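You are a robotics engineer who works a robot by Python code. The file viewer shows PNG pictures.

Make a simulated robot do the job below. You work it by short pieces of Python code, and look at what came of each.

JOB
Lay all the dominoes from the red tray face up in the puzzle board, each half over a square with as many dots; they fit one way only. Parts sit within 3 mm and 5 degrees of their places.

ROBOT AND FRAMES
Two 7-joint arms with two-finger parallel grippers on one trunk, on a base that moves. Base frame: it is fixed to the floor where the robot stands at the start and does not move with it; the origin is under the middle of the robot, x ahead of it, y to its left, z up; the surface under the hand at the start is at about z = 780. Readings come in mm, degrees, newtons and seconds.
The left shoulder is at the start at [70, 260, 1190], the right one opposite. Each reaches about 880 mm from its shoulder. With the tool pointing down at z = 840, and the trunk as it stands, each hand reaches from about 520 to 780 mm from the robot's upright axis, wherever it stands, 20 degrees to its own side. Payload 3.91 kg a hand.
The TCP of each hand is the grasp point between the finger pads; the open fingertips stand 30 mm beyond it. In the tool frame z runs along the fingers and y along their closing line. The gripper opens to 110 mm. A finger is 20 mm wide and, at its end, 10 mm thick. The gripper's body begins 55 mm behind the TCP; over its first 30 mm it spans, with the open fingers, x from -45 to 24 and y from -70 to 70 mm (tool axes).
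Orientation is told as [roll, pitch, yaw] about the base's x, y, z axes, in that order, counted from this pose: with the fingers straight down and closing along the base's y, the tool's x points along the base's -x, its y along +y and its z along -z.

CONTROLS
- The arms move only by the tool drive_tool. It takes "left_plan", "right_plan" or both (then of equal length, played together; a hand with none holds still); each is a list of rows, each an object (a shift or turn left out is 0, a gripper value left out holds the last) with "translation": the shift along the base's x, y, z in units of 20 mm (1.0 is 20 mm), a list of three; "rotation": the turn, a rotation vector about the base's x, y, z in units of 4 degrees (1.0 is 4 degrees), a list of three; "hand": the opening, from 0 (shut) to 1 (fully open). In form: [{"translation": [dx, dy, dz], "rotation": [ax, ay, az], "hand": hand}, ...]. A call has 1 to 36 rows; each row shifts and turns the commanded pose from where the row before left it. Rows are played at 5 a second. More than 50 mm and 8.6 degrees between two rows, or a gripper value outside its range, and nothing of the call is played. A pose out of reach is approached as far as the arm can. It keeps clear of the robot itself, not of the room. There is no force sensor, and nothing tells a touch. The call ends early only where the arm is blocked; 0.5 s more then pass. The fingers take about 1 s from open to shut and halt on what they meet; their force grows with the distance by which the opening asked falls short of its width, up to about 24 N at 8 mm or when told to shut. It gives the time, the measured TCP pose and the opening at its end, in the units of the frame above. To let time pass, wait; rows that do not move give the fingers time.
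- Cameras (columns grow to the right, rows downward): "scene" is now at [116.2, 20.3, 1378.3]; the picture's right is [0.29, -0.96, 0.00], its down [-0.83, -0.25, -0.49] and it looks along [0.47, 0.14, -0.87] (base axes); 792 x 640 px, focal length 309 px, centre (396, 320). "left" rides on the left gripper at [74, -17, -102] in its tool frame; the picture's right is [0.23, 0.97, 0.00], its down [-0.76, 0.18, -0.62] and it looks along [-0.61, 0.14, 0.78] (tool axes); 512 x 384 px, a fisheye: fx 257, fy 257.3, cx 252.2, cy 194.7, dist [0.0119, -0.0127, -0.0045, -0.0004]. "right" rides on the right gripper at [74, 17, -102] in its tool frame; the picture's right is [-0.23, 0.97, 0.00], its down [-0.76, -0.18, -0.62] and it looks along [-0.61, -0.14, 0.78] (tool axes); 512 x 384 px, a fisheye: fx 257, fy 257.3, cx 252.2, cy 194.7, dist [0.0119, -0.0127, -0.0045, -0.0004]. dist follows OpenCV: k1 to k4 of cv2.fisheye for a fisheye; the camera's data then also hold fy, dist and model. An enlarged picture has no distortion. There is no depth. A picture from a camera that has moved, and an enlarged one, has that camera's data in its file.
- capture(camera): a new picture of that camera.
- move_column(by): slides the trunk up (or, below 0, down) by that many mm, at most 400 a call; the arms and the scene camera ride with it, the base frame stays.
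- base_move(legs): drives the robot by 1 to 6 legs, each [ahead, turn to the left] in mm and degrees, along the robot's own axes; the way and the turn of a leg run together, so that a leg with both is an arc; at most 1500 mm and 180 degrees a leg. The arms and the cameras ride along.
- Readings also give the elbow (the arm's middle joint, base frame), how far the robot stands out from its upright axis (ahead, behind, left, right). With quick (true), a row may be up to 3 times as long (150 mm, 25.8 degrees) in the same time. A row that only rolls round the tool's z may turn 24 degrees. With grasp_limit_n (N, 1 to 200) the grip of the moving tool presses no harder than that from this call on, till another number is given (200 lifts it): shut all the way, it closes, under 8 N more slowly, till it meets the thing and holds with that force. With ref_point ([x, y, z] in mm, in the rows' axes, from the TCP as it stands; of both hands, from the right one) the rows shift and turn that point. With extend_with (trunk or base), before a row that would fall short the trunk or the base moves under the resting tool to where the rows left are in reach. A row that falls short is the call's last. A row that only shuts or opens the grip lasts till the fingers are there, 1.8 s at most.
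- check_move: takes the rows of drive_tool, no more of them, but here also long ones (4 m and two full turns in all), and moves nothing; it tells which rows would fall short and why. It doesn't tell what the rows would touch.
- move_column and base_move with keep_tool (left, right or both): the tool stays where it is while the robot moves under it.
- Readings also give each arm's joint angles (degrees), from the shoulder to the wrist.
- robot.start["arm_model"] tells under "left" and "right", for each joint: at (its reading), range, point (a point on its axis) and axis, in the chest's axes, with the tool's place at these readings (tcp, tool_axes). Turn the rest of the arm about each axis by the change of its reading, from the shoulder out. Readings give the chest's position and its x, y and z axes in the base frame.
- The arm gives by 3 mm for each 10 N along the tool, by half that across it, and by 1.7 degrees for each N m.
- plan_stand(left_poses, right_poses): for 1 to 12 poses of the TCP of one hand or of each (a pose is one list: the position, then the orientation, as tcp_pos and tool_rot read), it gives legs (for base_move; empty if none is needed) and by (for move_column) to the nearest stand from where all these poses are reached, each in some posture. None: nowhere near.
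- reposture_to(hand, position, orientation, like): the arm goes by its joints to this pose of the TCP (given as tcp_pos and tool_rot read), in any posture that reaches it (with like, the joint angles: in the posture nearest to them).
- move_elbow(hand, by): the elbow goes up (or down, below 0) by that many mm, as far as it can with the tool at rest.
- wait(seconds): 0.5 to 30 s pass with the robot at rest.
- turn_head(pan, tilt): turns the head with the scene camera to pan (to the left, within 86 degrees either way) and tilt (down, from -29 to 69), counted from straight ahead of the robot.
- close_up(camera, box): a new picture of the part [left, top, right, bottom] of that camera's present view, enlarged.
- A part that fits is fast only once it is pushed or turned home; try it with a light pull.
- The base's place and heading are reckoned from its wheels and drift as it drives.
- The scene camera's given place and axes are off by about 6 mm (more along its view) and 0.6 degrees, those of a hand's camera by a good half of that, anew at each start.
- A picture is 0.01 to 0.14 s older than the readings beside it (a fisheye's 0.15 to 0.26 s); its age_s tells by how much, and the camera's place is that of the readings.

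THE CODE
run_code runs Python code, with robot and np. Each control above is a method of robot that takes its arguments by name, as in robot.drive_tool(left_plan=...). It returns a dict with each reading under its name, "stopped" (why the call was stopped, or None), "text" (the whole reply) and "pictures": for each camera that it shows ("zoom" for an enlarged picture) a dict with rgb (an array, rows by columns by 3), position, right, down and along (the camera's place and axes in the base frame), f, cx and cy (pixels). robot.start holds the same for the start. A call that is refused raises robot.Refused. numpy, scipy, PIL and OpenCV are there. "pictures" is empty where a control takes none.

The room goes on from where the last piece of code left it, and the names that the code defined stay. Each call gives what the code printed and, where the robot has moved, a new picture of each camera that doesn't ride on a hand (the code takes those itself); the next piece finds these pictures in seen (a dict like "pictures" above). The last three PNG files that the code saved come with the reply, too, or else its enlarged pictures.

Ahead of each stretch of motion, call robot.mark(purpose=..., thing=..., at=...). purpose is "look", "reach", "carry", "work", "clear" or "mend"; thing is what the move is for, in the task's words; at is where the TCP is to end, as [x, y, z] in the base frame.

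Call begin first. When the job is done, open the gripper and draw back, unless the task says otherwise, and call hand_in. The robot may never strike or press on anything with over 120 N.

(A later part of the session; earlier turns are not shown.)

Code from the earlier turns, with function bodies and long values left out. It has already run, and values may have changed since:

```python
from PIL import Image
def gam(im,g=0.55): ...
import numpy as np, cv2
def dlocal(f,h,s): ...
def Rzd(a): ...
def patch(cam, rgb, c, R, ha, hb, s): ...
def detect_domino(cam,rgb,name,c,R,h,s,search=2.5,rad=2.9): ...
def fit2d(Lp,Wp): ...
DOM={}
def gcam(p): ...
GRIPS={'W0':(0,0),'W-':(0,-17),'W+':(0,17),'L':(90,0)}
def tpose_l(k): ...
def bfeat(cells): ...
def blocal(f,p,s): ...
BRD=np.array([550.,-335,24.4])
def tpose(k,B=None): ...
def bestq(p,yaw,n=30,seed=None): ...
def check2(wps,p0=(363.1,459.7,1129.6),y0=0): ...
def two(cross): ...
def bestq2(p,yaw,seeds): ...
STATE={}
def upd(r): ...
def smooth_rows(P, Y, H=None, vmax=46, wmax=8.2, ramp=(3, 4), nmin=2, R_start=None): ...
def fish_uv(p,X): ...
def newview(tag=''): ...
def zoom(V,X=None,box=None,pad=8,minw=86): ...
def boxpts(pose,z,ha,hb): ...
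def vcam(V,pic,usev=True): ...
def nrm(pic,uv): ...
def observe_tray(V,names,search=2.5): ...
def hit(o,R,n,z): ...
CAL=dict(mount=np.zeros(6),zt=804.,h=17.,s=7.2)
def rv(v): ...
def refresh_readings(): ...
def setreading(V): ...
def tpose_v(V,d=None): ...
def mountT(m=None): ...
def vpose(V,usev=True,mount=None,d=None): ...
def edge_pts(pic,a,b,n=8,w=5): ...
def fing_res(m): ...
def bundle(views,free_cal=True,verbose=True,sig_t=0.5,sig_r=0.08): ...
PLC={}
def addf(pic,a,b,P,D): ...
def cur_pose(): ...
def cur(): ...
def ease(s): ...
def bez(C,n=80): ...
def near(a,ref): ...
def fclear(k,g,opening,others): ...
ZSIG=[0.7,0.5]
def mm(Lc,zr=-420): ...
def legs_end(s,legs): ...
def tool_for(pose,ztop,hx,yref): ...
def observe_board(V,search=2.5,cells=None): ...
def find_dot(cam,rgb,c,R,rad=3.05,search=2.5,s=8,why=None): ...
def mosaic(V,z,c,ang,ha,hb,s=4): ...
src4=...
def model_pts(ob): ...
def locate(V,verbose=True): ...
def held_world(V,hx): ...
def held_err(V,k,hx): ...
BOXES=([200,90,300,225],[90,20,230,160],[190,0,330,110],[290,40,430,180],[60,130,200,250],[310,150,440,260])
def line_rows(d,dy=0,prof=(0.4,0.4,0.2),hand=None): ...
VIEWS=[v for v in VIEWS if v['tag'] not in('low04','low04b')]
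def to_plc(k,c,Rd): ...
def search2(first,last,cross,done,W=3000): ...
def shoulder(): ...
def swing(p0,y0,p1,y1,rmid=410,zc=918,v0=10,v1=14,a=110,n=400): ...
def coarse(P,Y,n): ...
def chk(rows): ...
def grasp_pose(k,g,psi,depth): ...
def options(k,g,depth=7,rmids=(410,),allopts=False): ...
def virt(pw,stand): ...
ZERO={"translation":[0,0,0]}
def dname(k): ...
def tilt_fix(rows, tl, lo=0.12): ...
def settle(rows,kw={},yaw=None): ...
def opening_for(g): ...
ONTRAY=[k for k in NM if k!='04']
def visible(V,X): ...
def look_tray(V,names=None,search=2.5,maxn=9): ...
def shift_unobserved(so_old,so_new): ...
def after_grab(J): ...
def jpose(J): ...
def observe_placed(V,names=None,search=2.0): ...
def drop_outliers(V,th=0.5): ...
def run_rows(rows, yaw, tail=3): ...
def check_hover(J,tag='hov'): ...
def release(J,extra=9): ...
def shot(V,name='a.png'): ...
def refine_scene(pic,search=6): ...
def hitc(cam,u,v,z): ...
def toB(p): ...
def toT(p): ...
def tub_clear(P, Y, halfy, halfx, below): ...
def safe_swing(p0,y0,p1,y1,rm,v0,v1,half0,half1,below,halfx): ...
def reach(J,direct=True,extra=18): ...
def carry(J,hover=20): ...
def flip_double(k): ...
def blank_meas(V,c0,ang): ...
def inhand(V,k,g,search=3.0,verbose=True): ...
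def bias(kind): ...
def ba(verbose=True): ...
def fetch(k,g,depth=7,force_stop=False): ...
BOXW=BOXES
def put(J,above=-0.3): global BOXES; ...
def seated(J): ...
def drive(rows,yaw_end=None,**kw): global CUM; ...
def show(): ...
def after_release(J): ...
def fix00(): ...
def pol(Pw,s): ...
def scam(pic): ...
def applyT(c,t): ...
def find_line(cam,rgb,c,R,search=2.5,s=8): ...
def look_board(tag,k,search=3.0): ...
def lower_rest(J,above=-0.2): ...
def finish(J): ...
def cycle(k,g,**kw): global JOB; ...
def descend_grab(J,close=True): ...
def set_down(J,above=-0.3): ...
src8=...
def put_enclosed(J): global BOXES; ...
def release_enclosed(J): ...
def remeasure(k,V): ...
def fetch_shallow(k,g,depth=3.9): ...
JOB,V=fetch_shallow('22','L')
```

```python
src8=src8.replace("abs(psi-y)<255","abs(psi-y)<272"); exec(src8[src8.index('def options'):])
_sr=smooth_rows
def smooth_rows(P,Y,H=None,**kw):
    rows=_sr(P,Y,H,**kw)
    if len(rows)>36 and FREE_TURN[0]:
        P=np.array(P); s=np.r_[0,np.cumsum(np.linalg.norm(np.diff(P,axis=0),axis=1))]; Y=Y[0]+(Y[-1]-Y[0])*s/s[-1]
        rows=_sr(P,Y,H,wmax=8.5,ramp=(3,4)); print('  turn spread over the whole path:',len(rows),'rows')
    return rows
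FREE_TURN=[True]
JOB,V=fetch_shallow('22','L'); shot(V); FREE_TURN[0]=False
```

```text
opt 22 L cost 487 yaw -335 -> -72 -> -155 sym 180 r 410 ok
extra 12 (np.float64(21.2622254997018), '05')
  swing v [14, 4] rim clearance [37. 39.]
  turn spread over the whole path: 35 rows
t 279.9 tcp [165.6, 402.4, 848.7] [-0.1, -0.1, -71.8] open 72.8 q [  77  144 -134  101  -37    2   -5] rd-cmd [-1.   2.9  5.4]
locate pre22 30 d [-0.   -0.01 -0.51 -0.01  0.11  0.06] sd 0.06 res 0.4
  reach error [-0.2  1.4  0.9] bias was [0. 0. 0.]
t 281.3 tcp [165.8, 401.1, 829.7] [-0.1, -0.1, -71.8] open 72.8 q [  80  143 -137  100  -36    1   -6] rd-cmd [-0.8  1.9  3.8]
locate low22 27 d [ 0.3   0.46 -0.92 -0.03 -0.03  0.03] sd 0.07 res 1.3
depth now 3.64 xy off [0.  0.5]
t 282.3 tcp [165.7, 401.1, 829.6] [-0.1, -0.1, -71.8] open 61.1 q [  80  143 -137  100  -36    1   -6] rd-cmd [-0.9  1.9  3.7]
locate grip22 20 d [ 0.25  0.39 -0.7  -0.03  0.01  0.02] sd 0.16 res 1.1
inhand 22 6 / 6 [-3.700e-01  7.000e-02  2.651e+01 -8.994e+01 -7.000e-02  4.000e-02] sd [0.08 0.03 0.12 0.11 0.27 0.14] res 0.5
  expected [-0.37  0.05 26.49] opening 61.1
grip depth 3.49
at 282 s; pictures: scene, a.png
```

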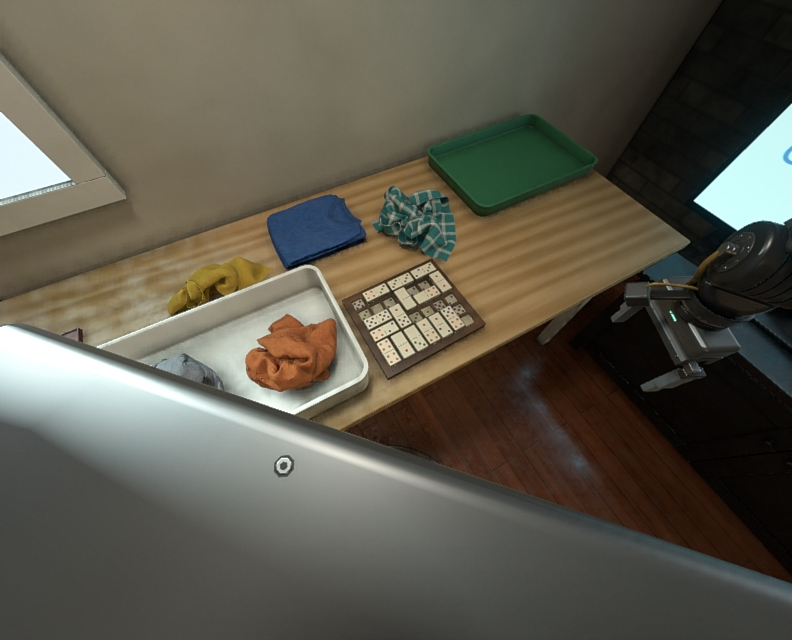

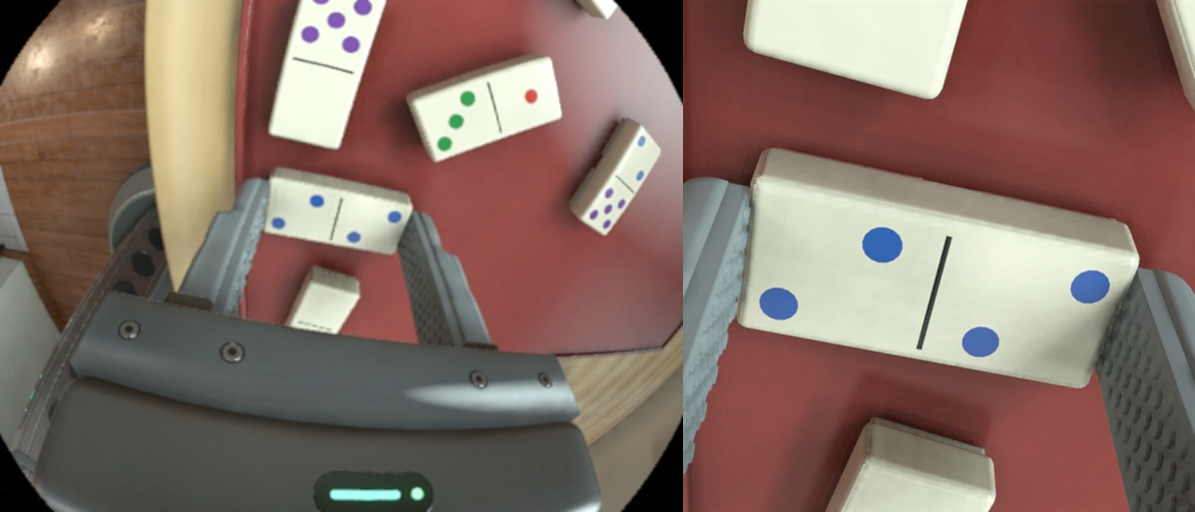

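```python
def put_enclosed(J,gap=1.9):
    global BOXES
    isL=GRIPS[J['g']][0]!=0
    BOXES=([190,100,320,215],)+BOXW[1:] if isL else ([200,80,305,240],)+BOXW[1:]
    carry(J,hover=22); dep=30-J['hx'][2]; V=set_down(J,above=dep+gap)
    J['gap']=tpose_v(V)[0][2]-30-CAL['zp']; print('fingertips above neighbours',round(J['gap'],2),'domino above seat',round(J['err2'][0][2]-CAL['zp'],2)); return V
def finish_enclosed(J):
    V=put_enclosed(J); shot(V,'b.png'); d,dy,e=J['err2']
    if np.hypot(*d[:2])<1.3 and abs(dy)<1 and d[2]-CAL['zp']<6.8: return release_enclosed(J)
    print('HOLDING'); return False
finish_enclosed(JOB)
```

```text
swing v [18, 4] rim clearance [24. 24.]
t 288.9 tcp [622.7, -364.1, 857.7] [0.0, -0.3, -154.5] open 61.1 q [  86    7 -114   72  -66    4   25] rd-cmd [-2.6  1.9  1.5]
locate hov22 58 d [ 0.08  0.42 -0.12  0.07 -0.08 -0.  ] sd 0.04 res 0.5
inhand 22 6 / 6 [-4.800e-01  1.000e-01  2.648e+01 -8.992e+01 -6.000e-02  1.000e-01] sd [0.09 0.03 0.14 0.13 0.27 0.22] res 0.5
held: along -0.87 across -2.02 yaw 0.40 | top z 831.28 roll 0.12 pitch 0.02
  carry error [-2.   0.  -1.9] bias was [0. 0. 0.]
t 290.8 tcp [625.9, -362.9, 845.9] [0.0, -0.1, -155.0] open 61.1 q [  85    6 -114   70  -65    4   23] rd-cmd [-0.4  2.5  5. ]
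locate set22 51 d [-0.58 -0.39 -0.57  0.03  0.05 -0.03] sd 0.04 res 0.5
held: along -0.54 across 0.70 yaw -0.08 | top z 819.37 roll 0.13 pitch 0.04
fingertips above neighbours 4.71 domino above seat 8.24
HOLDING
at 291 s; pictures: scene, b.png
```

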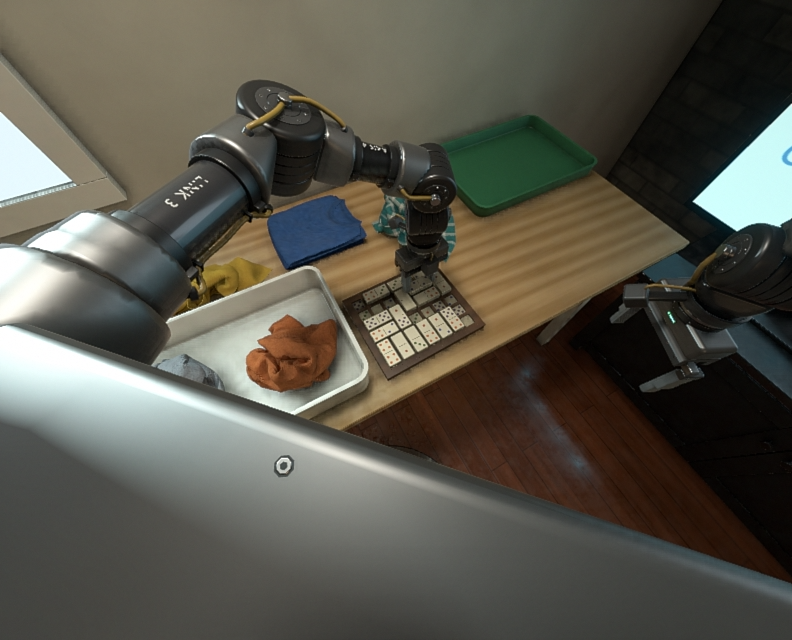

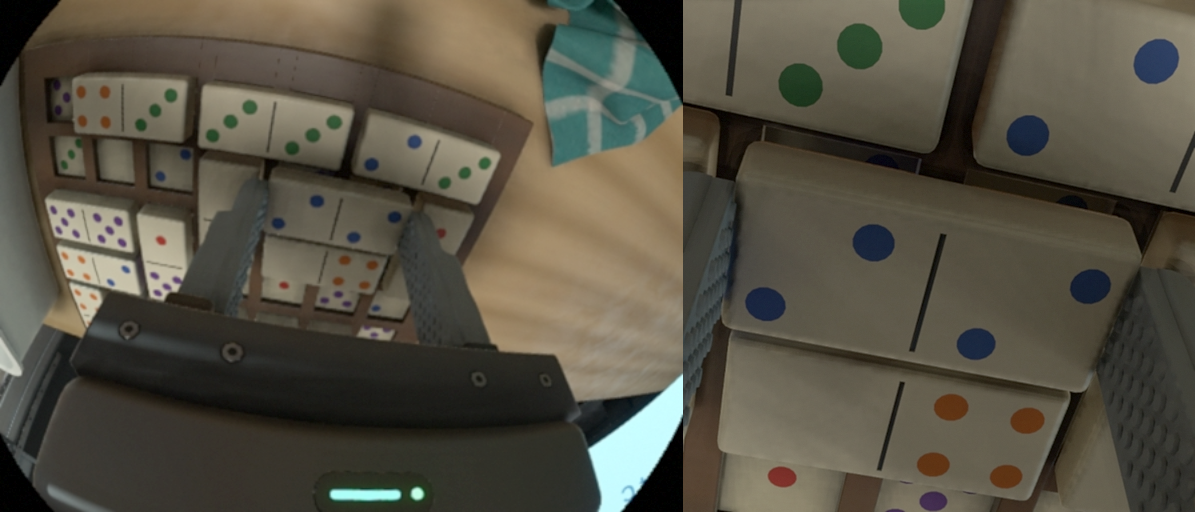

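```python
def trim_enclosed(J,gap=1.9):
    k=J['k']; d,dy,e=J['err2']; drive(line_rows([0.6*d[0],0.6*d[1],gap-J['gap']],prof=(0.6,0.4))+[dict(ZERO) for _ in range(3)]); show()
    V=look_board('trim',k); ZSIG[:]=[0.3,0.5]; hx=inhand(V,k,J['hx'][:4],verbose=False); J['err2']=held_err(V,k,hx); J['hx2']=hx
    J['gap']=tpose_v(V)[0][2]-30-CAL['zp']; print('fingertips above neighbours',round(J['gap'],2),'domino above seat',round(J['err2'][0][2]-CAL['zp'],2))
def ready(J):
    d,dy,e=J['err2']; return np.hypot(*d[:2])<1.3 and abs(dy)<1 and d[2]-CAL['zp']<6.8
trim_enclosed(JOB)
if ready(JOB): release_enclosed(JOB)
def finish_enclosed(J):
    V=put_enclosed(J); shot(V,'b.png')
    if not ready(J): trim_enclosed(J)
    if ready(J): return release_enclosed(J)
    print('HOLDING'); return False
```

```text
t 291.9 tcp [624.4, -364.2, 841.8] [0.1, -0.1, -155.0] open 61.1 q [  85    6 -115   70  -64    3   23] rd-cmd [-1.7  1.7  3.7]
locate trim22 49 d [-0.26  0.39  0.16  0.03  0.04  0.01] sd 0.04 res 0.5
held: along -0.64 across -0.28 yaw -0.04 | top z 815.78 roll 0.08 pitch 0.11
fingertips above neighbours 1.12 domino above seat 4.65
released 22 69.1 [ -0.25   0.67 179.96]
locate rel22 43 d [-0.21  0.44  0.19  0.04  0.06  0.01] sd 0.04 res 0.5
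held: along -0.83 across -0.23 yaw 0.13 | top z 811.12 roll 0.08 pitch 0.02
after release 22 OK dz -0.01
at 293 s; pictures: scene, c.png
```

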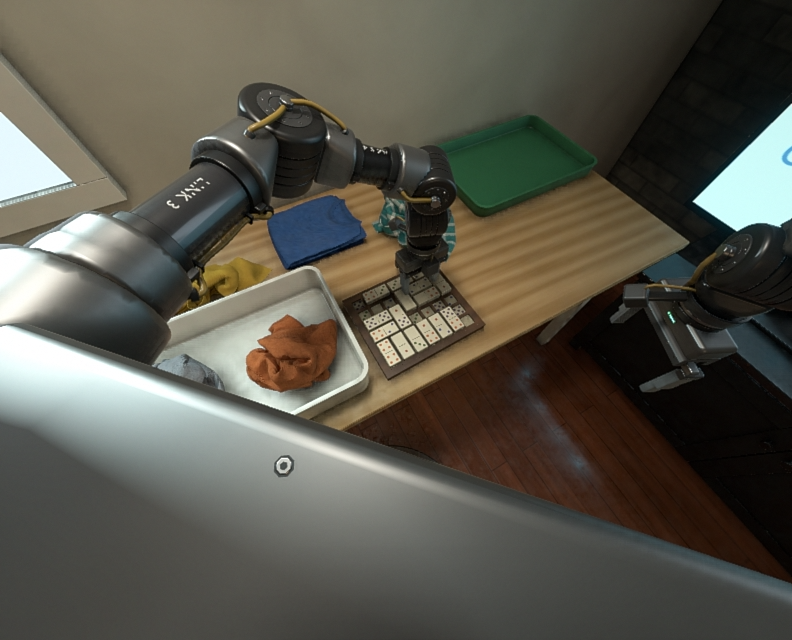

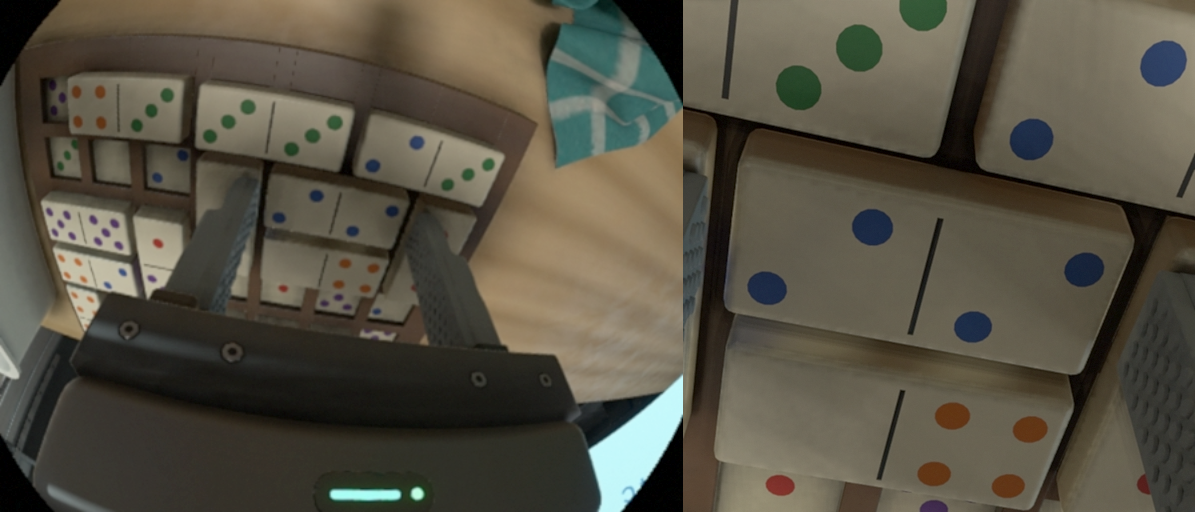

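```python
ba(False); print(DOM['05']); cycle('05','L')
```

```text
[129.26137664 453.32097307 105.84139905]
  opt 05 L cost 267 yaw -155 -> -164 -> -245 sym 0 r 410 ok
finger room (np.float64(35.57070366683678), '13')
  swing v [14, 22] rim clearance [39. 39.]
t 300.9 tcp [129.7, 452.5, 825.4] [-0.3, 0.0, -164.0] open 61.1 q [  81  143 -139   87  -36   10 -106] rd-cmd [-0.7  1.3  3.6]
locate grip05 18 d [ 0.17 -0.55  0.28  0.01 -0.01  0.  ] sd 0.11 res 0.5
inhand 05 7 / 7 [-3.3000e-01  1.2000e-01  2.3610e+01  2.6994e+02  3.0000e-02  3.0000e-02] sd [0.09 0.02 0.13 0.12 0.25 0.14] res 0.3
  expected [-0.51 -1.27 23.62] opening 61.1
  reach error [ 0.9 -1.2  0.6] bias was [0. 0. 0.]
  swing v [18, 4] rim clearance [27. 27.]
t 308.4 tcp [538.8, -463.1, 852.8] [-0.3, -0.1, 115.0] open 61.1 q [  86  -10 -116   66  -65    6  -54] rd-cmd [-0.4 -0.8  2.8]
  outliers [('P', '11', 1.8), ('P', '11', 1.4)] 2
locate hov05 30 d [ 0.21  0.07 -0.55  0.04  0.04  0.01] sd 0.11 res 4.7
inhand 05 7 / 7 [-2.6000e-01  9.0000e-02  2.3640e+01  2.6996e+02 -0.0000e+00  1.0000e-01] sd [0.1  0.02 0.16 0.14 0.25 0.24] res 0.3
held: along -0.40 across -1.17 yaw -0.13 | top z 828.42 roll 0.23 pitch -0.18
  carry error [-0.  -1.4 -2.6] bias was [0. 0. 0.]
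t 310.1 tcp [538.1, -460.5, 836.4] [-0.4, -0.1, 115.0] open 61.1 q [  84  -10 -118   65  -64    6  -55] rd-cmd [-1.4  1.9  4.6]
  outliers [('P', '11', 1.9), ('P', '11', 1.4)] 2
locate set05 21 d [-0.19 -0.3  -0.86  0.04  0.07  0.03] sd 0.11 res 3.9
held: along 0.30 across 0.79 yaw -0.09 | top z 811.34 roll 0.20 pitch -0.12
released 05 71.2 [ 0.27  0.74 -0.09]
  outliers [('P', '11', 1.9), ('P', '11', 1.4)] 2
locate rel05 19 d [-0.23 -0.43 -0.77  0.03  0.03  0.03] sd 0.11 res 3.8
held: along 0.31 across 0.60 yaw -0.09 | top z 811.04 roll 0.15 pitch -0.17
after release 05 OK dz -0.06
at 311 s; pictures: scene, a.png, c.png
```

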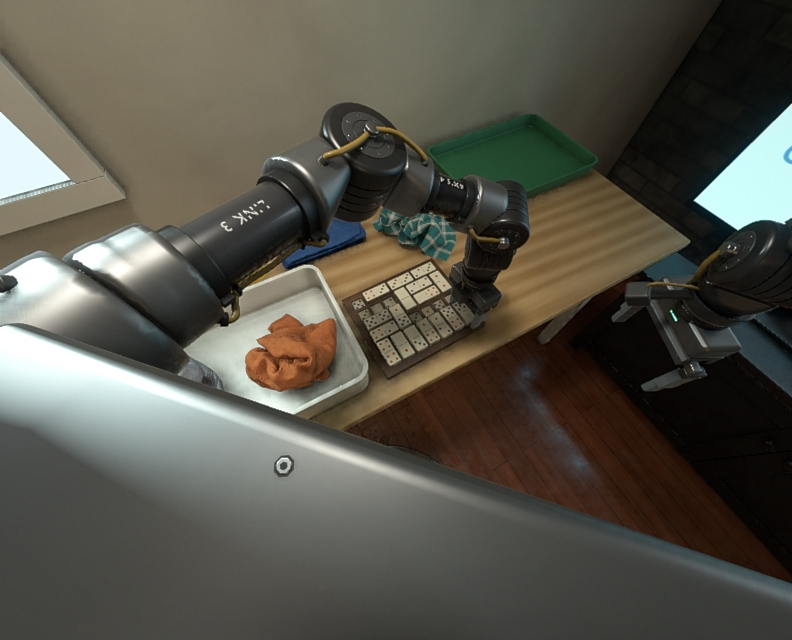

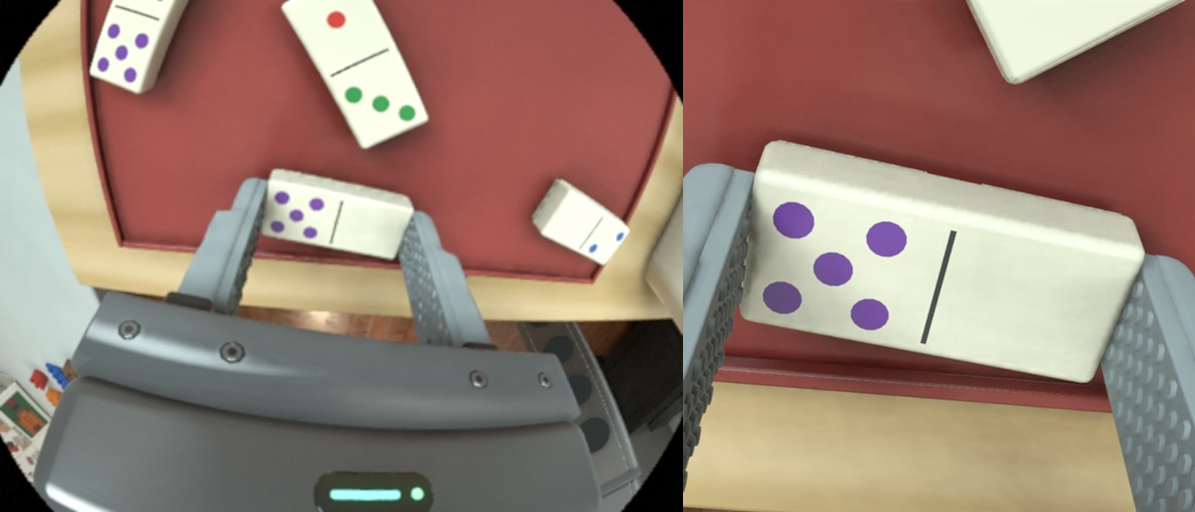

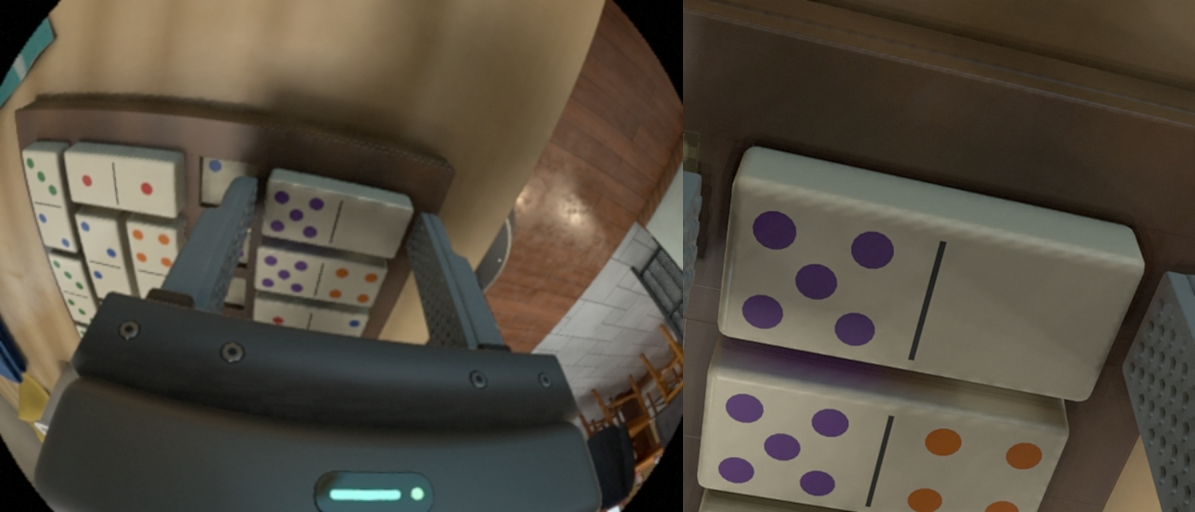

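```python
def fit_placed(V,k,pics=None,camf=None):
    c=np.r_[BRD[:2],CAL['zp']]+Rzd(BRD[2])@np.r_[PLC[k][:2],0]; R=Rzd(BRD[2]+PLC[k][2]); Vt=dict(V); Vt['pics']=[]
    pic=zoom(Vt,boxpts(np.r_[c[:2],BRD[2]+PLC[k][2]],CAL['zp'],33,16)); cam=vcam(V,pic)
    o,info=detect_domino(cam,pic['rgb'],k,c,R,CAL['h'],CAL['s'],search=3.5)
    for f,uv,X in o: print(f,(R.T@(X-c)-dlocal(f,CAL['h'],CAL['s']))[:2].round(2))
    print(info); im=patch(cam,pic['rgb'],c,R,45,25,8)[0].astype(np.uint8); return pic,im
pic,im=fit_placed(VIEWS[-1],'11'); Image.fromarray(gam(pic['rgb'],0.75)).resize((900,900),Image.BICUBIC).save('a.png'); Image.fromarray(gam(im,0.75)).save('b.png'); print(PLC['11']-tpose_l('11'))
```

```text
('d', -1, 0, 0) [ 0.08 -0.38]
('d', 1, 0, 0) [-0.02 -3.07]
('l', 0, 0, 1) [ 0.85 -1.73]
('l', 0, 0, -1) [-0.71 -1.67]
[np.float64(3.093001135190329), np.float64(3.091893420120081), np.float64(21.774242542684078)]
[ 6.90695057e-02 -1.69840520e+00 -3.55228586e+02]
at 311 s; pictures: a.png, b.png
```

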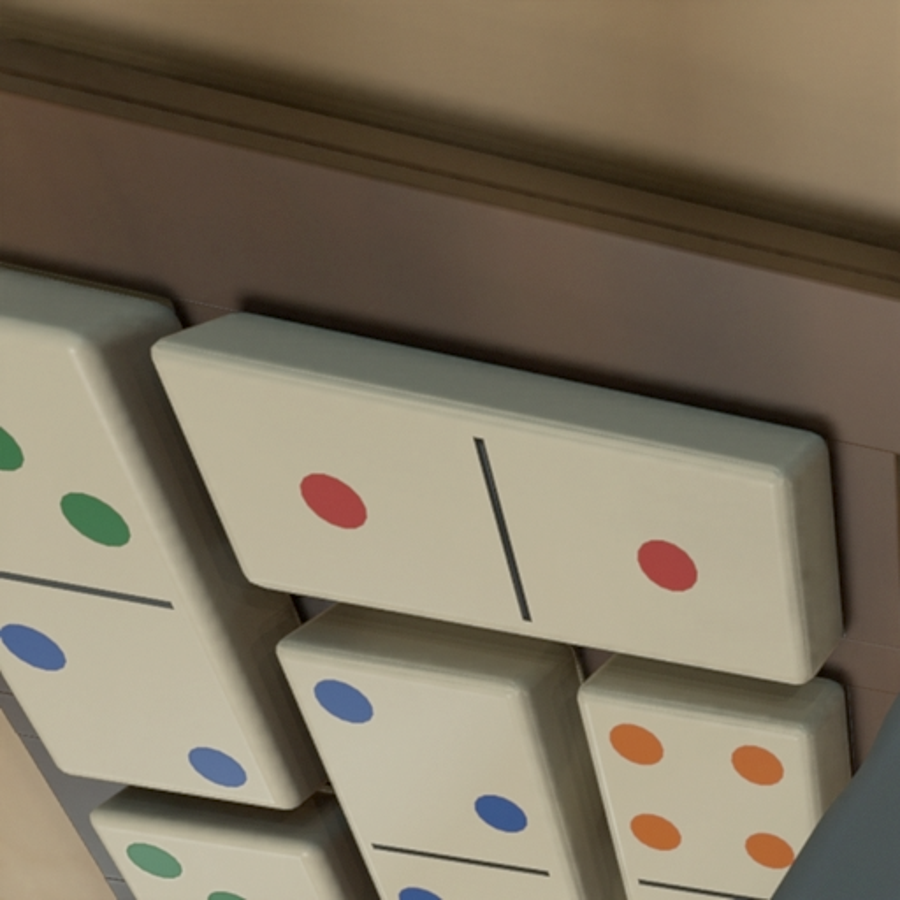

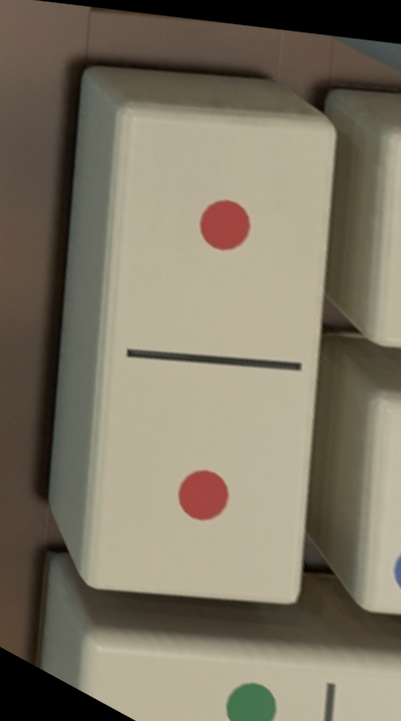

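```python
def offs(): return {k:(lambda d:(round(float(d[0]),1),round(float(d[1]),1),round(float((d[2]+90)%180-90),1)))(PLC[k]-tpose_l(k)) for k in PLC}
PLC['11']=tpose_l('11')+[0.1,-0.1,0]
for v in VIEWS[-3:]: v['obs']=[o for o in v['obs'] if not(o[0]=='P' and o[1]=='11')]
V=VIEWS[-1]; locate(V); remeasure('11',V)
src4=src4.replace("        for st in stands: R_.append((x","        for k in pl: R_.append((x[idx['P',k]]-x0[idx['P',k]])/[.15,.15,.2]); dep(3,[('P',k)])\n        for k in names: R_.append((x[idx['T',k]]-x0[idx['T',k]])/[3,3,1]); dep(3,[('T',k)])\n        for st in stands: R_.append((x"); exec(src4)
ba(False); print(offs()); print({k:DOM[k].round(1) for k in ONTRAY})
cycle('25','L')
```

```text
locate rel05 18 d [-0.25 -0.4  -0.82  0.04  0.02  0.02] sd 0.11 res 0.4
remeasure 11 4 [-0.24  0.13  0.24] 0.03
{'04': (0.3, -0.5, 0.1), '24': (-0.6, 0.3, 0.1), '00': (0.1, -0.6, 0.2), '33': (-1.0, 0.4, -0.0), '45': (0.9, 0.5, 0.3), '55': (-0.3, -1.0, 0.1), '34': (0.2, 0.4, -0.3), '15': (-0.7, 0.5, -0.0), '03': (-0.4, -0.6, 0.1), '44': (0.7, 0.3, -0.0), '14': (0.9, -0.2, -0.0), '12': (-0.1, 0.5, 0.1), '23': (-1.0, 1.0, 0.0), '11': (-0.0, -0.1, -0.2), '01': (0.2, -0.6, -0.0), '22': (-0.2, 0.8, 0.1), '05': (0.3, 0.6, -0.1)}
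{'02': array([193. , 335. , -80.3]), '13': array([ 191.2,  477.1, -123.2]), '25': array([278.7, 501.2, -79.8]), '35': array([177.3, 560.7, 178.5])}
  opt 25 L cost 401 yaw -245 -> -170 -> -335 sym 0 r 410 ok
finger room (np.float64(51.87251012224764), '35')
  swing v [14, 22] rim clearance [39. 39.]
t 318.5 tcp [281.0, 501.7, 827.1] [-0.2, 0.0, -170.0] open 60.9 q [  92  127 -131   71  -52   11 -109] rd-cmd [1.6 2.  4.5]
locate: too few 0
inhand 25 9 / 9 [-1.630e+00  9.000e-02  2.365e+01  9.000e+01 -5.000e-02 -8.000e-02] sd [0.1  0.04 0.16 0.1  0.24 0.14] res 0.4
  expected [-1.8   1.11 23.57] opening 60.9
  reach error [1.6 1.3 0.6] bias was [0. 0. 0.]
  swing v [18, 4] rim clearance [27. 27.]
t 325.2 tcp [574.5, -426.0, 852.7] [-0.4, -0.3, 25.2] open 60.9 q [  86   -3 -117   70  -64    5 -147] rd-cmd [-0.9  1.6  1.8]
locate hov25 69 d [-0.87 -0.25  0.39 -0.08 -0.    0.06] sd 0.05 res 1.4
inhand 25 9 / 9 [-1.550e+00  9.000e-02  2.370e+01  9.003e+01 -5.000e-02 -1.500e-01] sd [0.08 0.03 0.13 0.12 0.24 0.19] res 0.4
held: along -0.76 across 2.96 yaw 0.18 | top z 829.42 roll -0.30 pitch 0.30
  carry error [-2.6 -1.8 -1.7] bias was [0. 0. 0.]
t 326.9 tcp [576.1, -423.2, 835.5] [-0.4, -0.3, 25.2] open 60.9 q [  85   -4 -118   68  -62    5 -148] rd-cmd [-1.3  2.7  4.4]
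locate set25 54 d [-0.34 -0.35 -0.15 -0.02  0.03  0.01] sd 0.06 res 0.8
held: along 0.52 across -0.63 yaw 0.20 | top z 811.44 roll -0.31 pitch 0.21
released 25 70.9 [0.55 0.58 0.2 ]
locate rel25 54 d [-0.28 -0.29 -0.12 -0.02  0.04  0.02] sd 0.06 res 0.8
held: along 0.41 across -0.64 yaw 0.17 | top z 811.17 roll -0.14 pitch 0.01
after release 25 OK dz 0.01
at 328 s; pictures: scene, a.png, c.png
```

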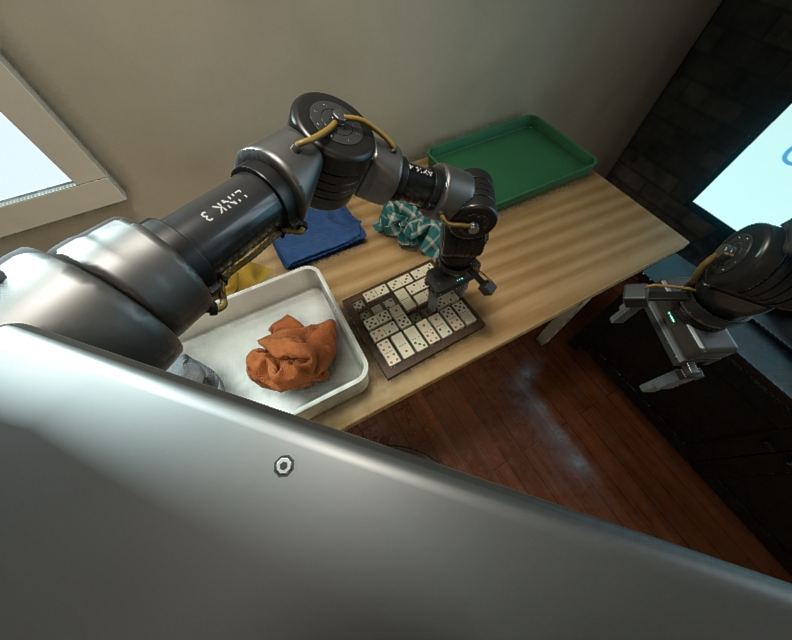

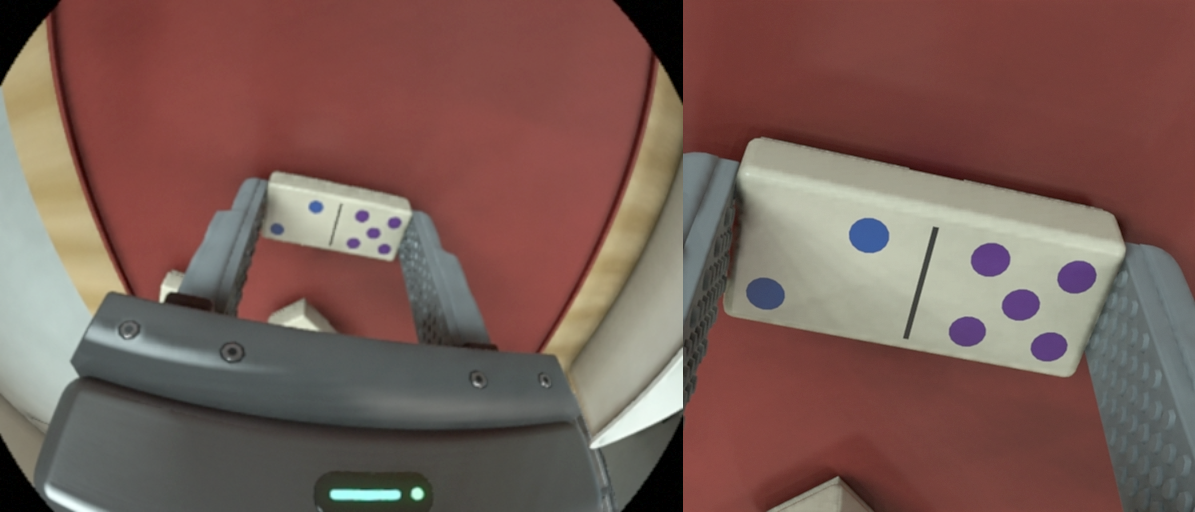

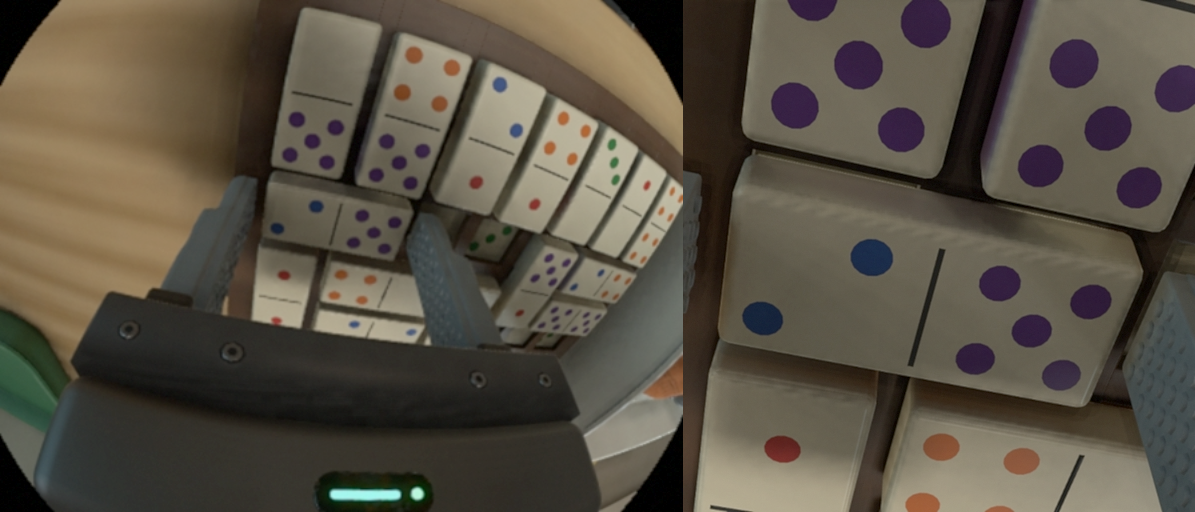

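```python
cycle('35','W-')
```

```text
opt 35 W- cost 442 yaw -335 -> -182 -> -335 sym 0 r 410 ok
finger room (np.float64(15.65286655597319), '13')
  swing v [14, 22] rim clearance [39. 39.]
t 335.9 tcp [194.1, 559.3, 825.5] [0.1, -0.2, 178.4] open 27.0 q [  98  128 -136   48  -55   22 -140] rd-cmd [-1.   0.9  3.4]
locate grip35 10 d [-0.03 -0.46  0.16  0.   -0.01  0.1 ] sd 0.45 res 0.3
inhand 35 10 / 10 [-17.23   0.03  22.72  -0.35  -0.13   0.1 ] sd [0.11 0.03 0.14 0.07 0.24 0.12] res 0.5
  expected [-16.93  -0.96  22.67] opening 27.0
  reach error [-0.  -0.9 -0.4] bias was [0. 0. 0.]
  swing v [18, 69] rim clearance [28. 22.]
t 342.4 tcp [559.6, -227.3, 850.4] [-0.1, 0.0, 25.3] open 27.0 q [  86   28 -113  108  -67  -11 -144] rd-cmd [-1.1 -0.4 -0. ]
locate hov35 46 d [-0.91 -1.22  0.35  0.06  0.01 -0.01] sd 0.07 res 0.4
inhand 35 10 / 10 [-1.710e+01  2.000e-02  2.276e+01 -3.100e-01 -1.100e-01  1.400e-01] sd [0.13 0.03 0.17 0.07 0.24 0.14] res 0.8
held: along -1.46 across -1.61 yaw -0.11 | top z 827.48 roll -0.16 pitch 0.10
  carry error [-0.6 -1.9 -3.6] bias was [0. 0. 0.]
t 344.0 tcp [558.1, -225.9, 833.6] [-0.1, -0.2, 25.3] open 27.0 q [  84   27 -114  106  -65  -13 -145] rd-cmd [-3.   0.5  1.3]
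locate set35 38 d [-0.26 -0.94  0.75  0.01  0.01  0.04] sd 0.07 res 0.3
held: along -0.86 across 0.20 yaw -0.04 | top z 811.80 roll -0.21 pitch -0.04
released 35 37.0 [-0.87  0.26 -0.04]
locate rel35 36 d [-0.63 -1.18  0.67  0.03 -0.01  0.02] sd 0.08 res 0.3
held: along -1.05 across 0.24 yaw 0.02 | top z 811.20 roll -0.03 pitch 0.05
after release 35 OK dz 0.04
at 345 s; pictures: scene, a.png, c.png
```

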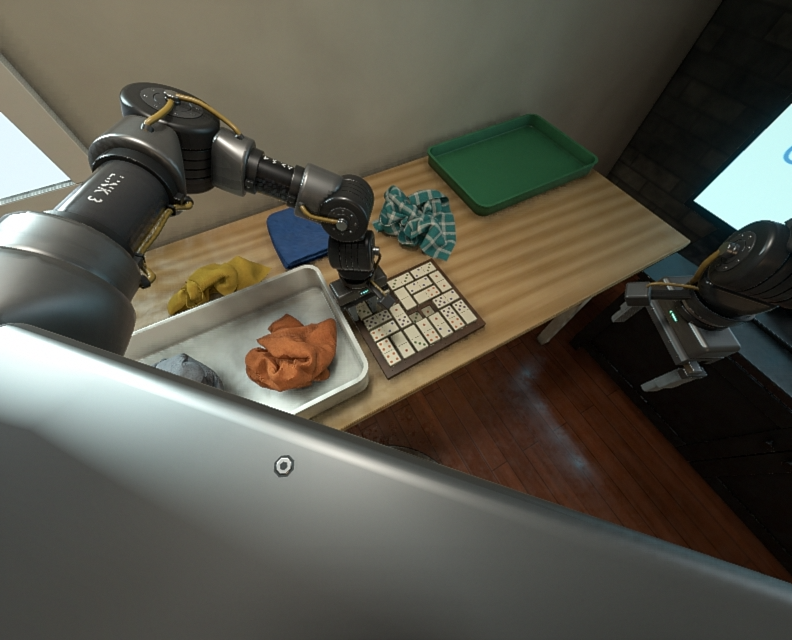

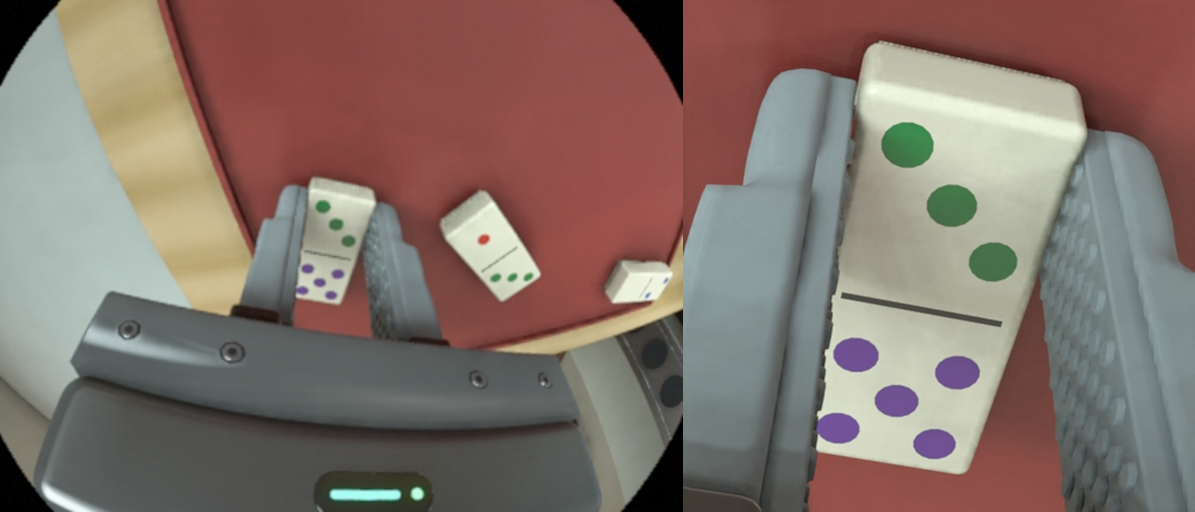

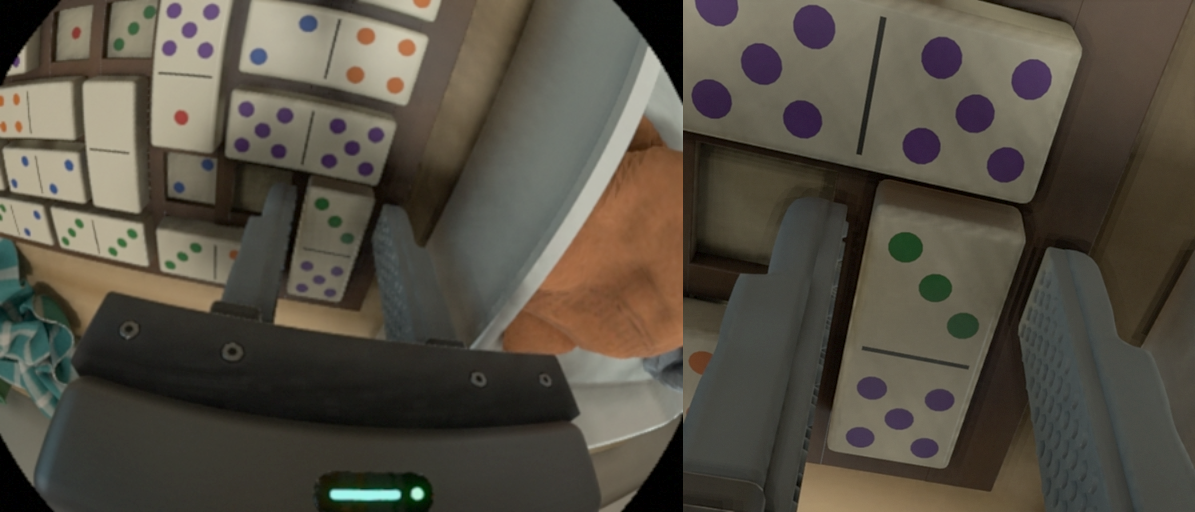

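```python
JOB,V=fetch_shallow('02','L',depth=4.1); shot(V)
```

```text
opt 02 L cost 338 yaw -335 -> -170 -> -155 sym 0 r 410 ok
extra 12 (np.float64(61.49439331526155), '13')
  swing v [79, 4] rim clearance [24. 27.]
t 352.0 tcp [193.7, 335.2, 848.3] [0.1, -0.1, -170.5] open 74.0 q [  71  140 -136  117  -31   -8  -93] rd-cmd [-1.5  1.2  4.1]
locate pre02 10 d [ 0.25  1.04 -0.32  0.05 -0.01  0.01] sd 0.2 res 0.2
  reach error [1.3 0.6 1.8] bias was [0. 0. 0.]
t 353.5 tcp [192.1, 334.2, 829.1] [0.1, -0.1, -170.5] open 74.0 q [  74  139 -139  114  -30   -9  -94] rd-cmd [-1.7  1.   4.1]
locate low02 10 d [ 0.72  0.36 -0.26  0.03  0.01  0.06] sd 0.17 res 0.3
depth now 3.77 xy off [0.3 0.2]
t 354.5 tcp [192.1, 334.3, 828.9] [0.1, -0.1, -170.5] open 61.2 q [  74  139 -140  114  -30   -9  -94] rd-cmd [-1.7  1.1  3.9]
locate grip02 6 d [ 0.63  0.18 -0.14  0.02 -0.01  0.02] sd 0.5 res 0.2
inhand 02 4 / 4 [-4.500e-01  1.700e-01  2.612e+01  9.014e+01 -1.000e-02 -1.000e-02] sd [0.09 0.04 0.14 0.15 0.28 0.14] res 0.4
  expected [-0.25 -0.03 26.16] opening 61.2
grip depth 3.88
at 355 s; pictures: scene, a.png
```

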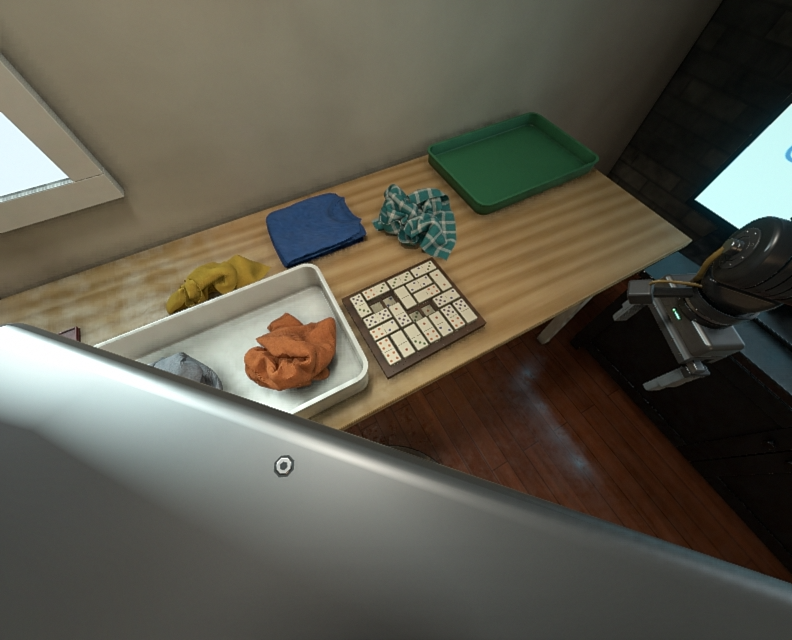

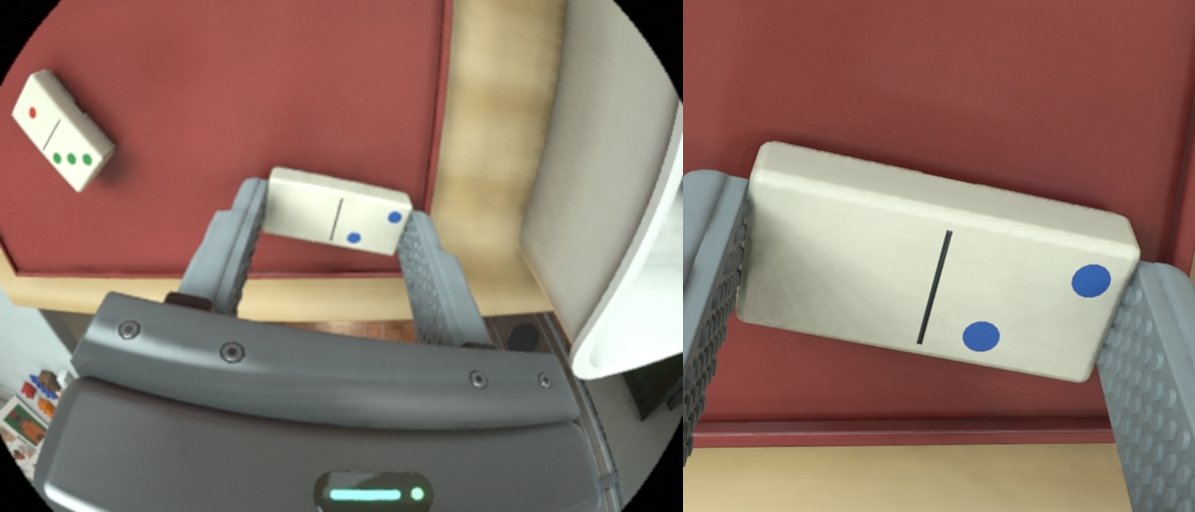

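```python
finish_enclosed(JOB)
```

```text
swing v [68, 29] rim clearance [21. 20.]
t 360.6 tcp [579.1, -269.5, 856.4] [-0.1, -0.4, -155.1] open 61.2 q [  88   22 -113   99  -66   -6   34] rd-cmd [-3.3  4.   1.2]
locate hov02 64 d [ 0.9  -0.65  0.56  0.01 -0.1   0.05] sd 0.05 res 1.1
inhand 02 4 / 4 [-4.100e-01  1.200e-01  2.610e+01  9.008e+01 -3.000e-02 -7.000e-02] sd [0.11 0.05 0.17 0.17 0.28 0.25] res 0.3
held: along -2.67 across -0.85 yaw -0.11 | top z 831.57 roll -0.30 pitch 0.04
  carry error [-1.7  2.  -1.6] bias was [0. 0. 0.]
t 362.3 tcp [580.1, -273.2, 842.7] [-0.1, -0.2, -154.6] open 61.2 q [  86   21 -114   97  -65   -6   33] rd-cmd [-2.8  0.9  3.2]
locate set02 54 d [ 0.51 -0.39  0.05  0.01  0.09  0.01] sd 0.04 res 1.1
held: along 0.63 across -1.15 yaw 0.39 | top z 817.23 roll -0.34 pitch 0.04
fingertips above neighbours 2.13 domino above seat 6.08
t 363.4 tcp [580.2, -273.2, 842.8] [-0.1, -0.2, -154.6] open 61.2 q [  86   21 -114   97  -65   -6   33] rd-cmd [-3.1  0.2  3.5]
  outliers [('P', '25', 0.6), ('P', '25', 0.7)] 2
locate trim02 54 d [ 0.54 -0.4   0.03  0.    0.08  0.02] sd 0.04 res 1.1
held: along 0.70 across -1.01 yaw 0.39 | top z 817.37 roll -0.33 pitch 0.03
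fingertips above neighbours 2.26 domino above seat 6.21
released 02 69.1 [-0.92 -0.7   0.39]
locate rel02 55 d [ 0.53 -0.41  0.07  0.01  0.09  0.01] sd 0.04 res 1.1
held: along 0.69 across 0.09 yaw -0.50 | top z 811.08 roll -0.29 pitch -0.22
after release 02 OK dz -0.07
at 365 s; pictures: scene, b.png, c.png
```

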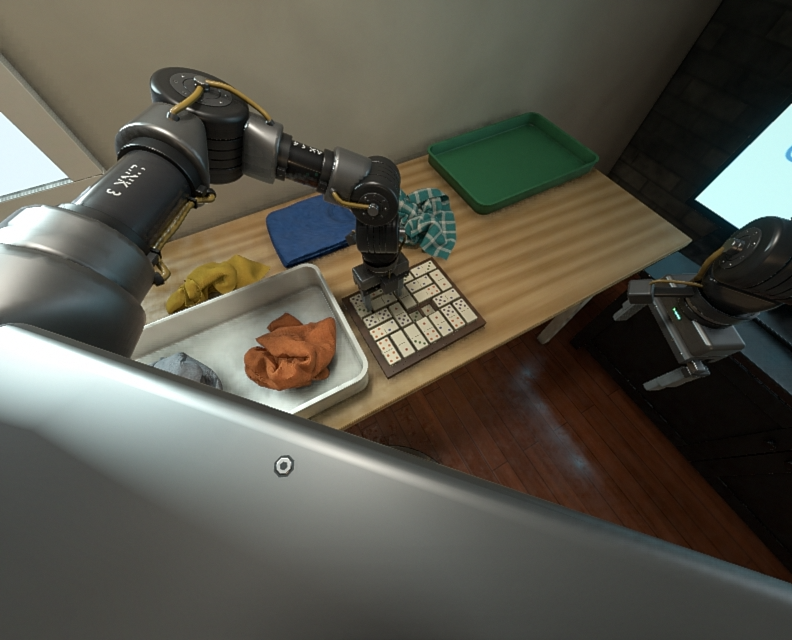

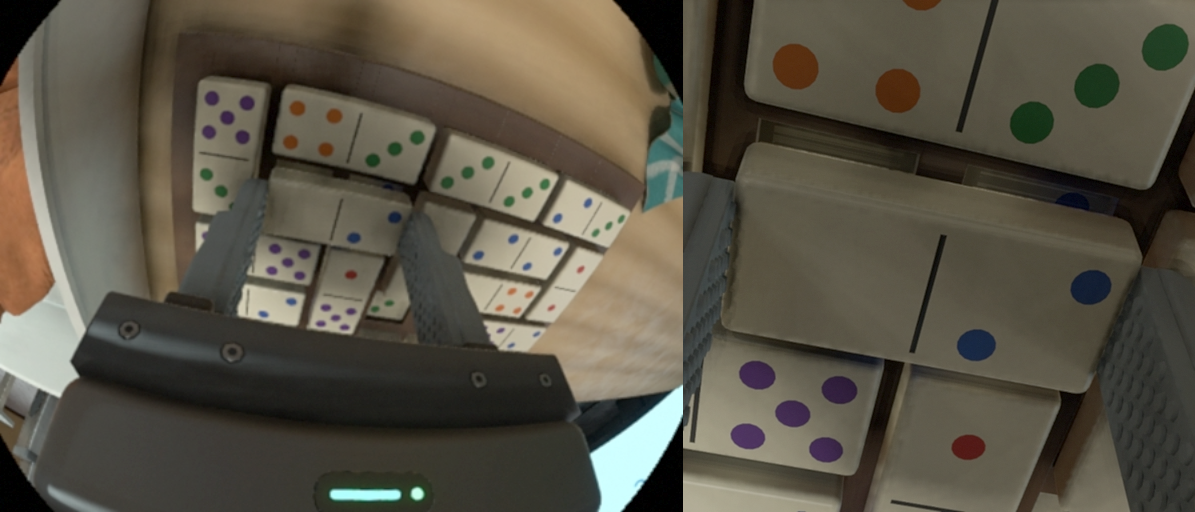

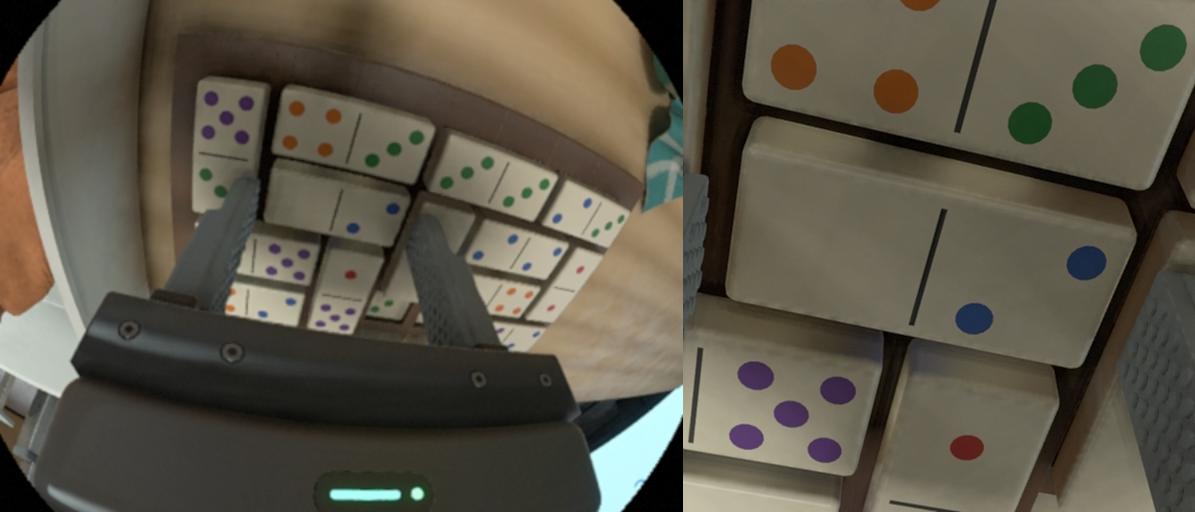

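```python
JOB,V=fetch_shallow('13','W0',depth=4.1); shot(V)
```

```text
opt 13 W0 cost 288 yaw -155 -> -123 -> -245 sym 0 r 410 ok
extra 12 (99, '')
  swing v [14, 4] rim clearance [29. 39.]
t 370.8 tcp [190.0, 478.2, 847.0] [0.0, -0.3, -123.5] open 39.9 q [  84  139 -127   82  -50   10  -66] rd-cmd [-2.9  1.6  4. ]
locate pre13 6 d [ 0.62  0.29  0.2  -0.01 -0.01 -0.01] sd 0.38 res 0.1
  reach error [-0.4  1.3  0.2] bias was [0. 0. 0.]
t 372.3 tcp [190.9, 477.3, 828.9] [0.2, -0.2, -123.0] open 39.9 q [  87  139 -130   80  -49    9  -66] rd-cmd [-1.4  1.9  3.9]
locate low13 6 d [ 0.39 -0.03  0.37 -0.03  0.02  0.02] sd 0.33 res 0.4
depth now 3.79 xy off [ 0.4 -0.4]
t 373.1 tcp [190.9, 474.5, 828.4] [0.2, -0.3, -123.0] open 27.2 q [  87  139 -130   81  -49    9  -66] rd-cmd [-1.4 -0.9  3.4]
locate: too few 0
inhand 13 6 / 6 [ 0.81  0.17 26.15 -0.21 -0.12  0.04] sd [0.16 0.04 0.26 0.1  0.29 0.14] res 0.3
  expected [ 1.71 -1.19 25.92] opening 27.2
grip depth 3.85
at 373 s; pictures: scene, a.png
```

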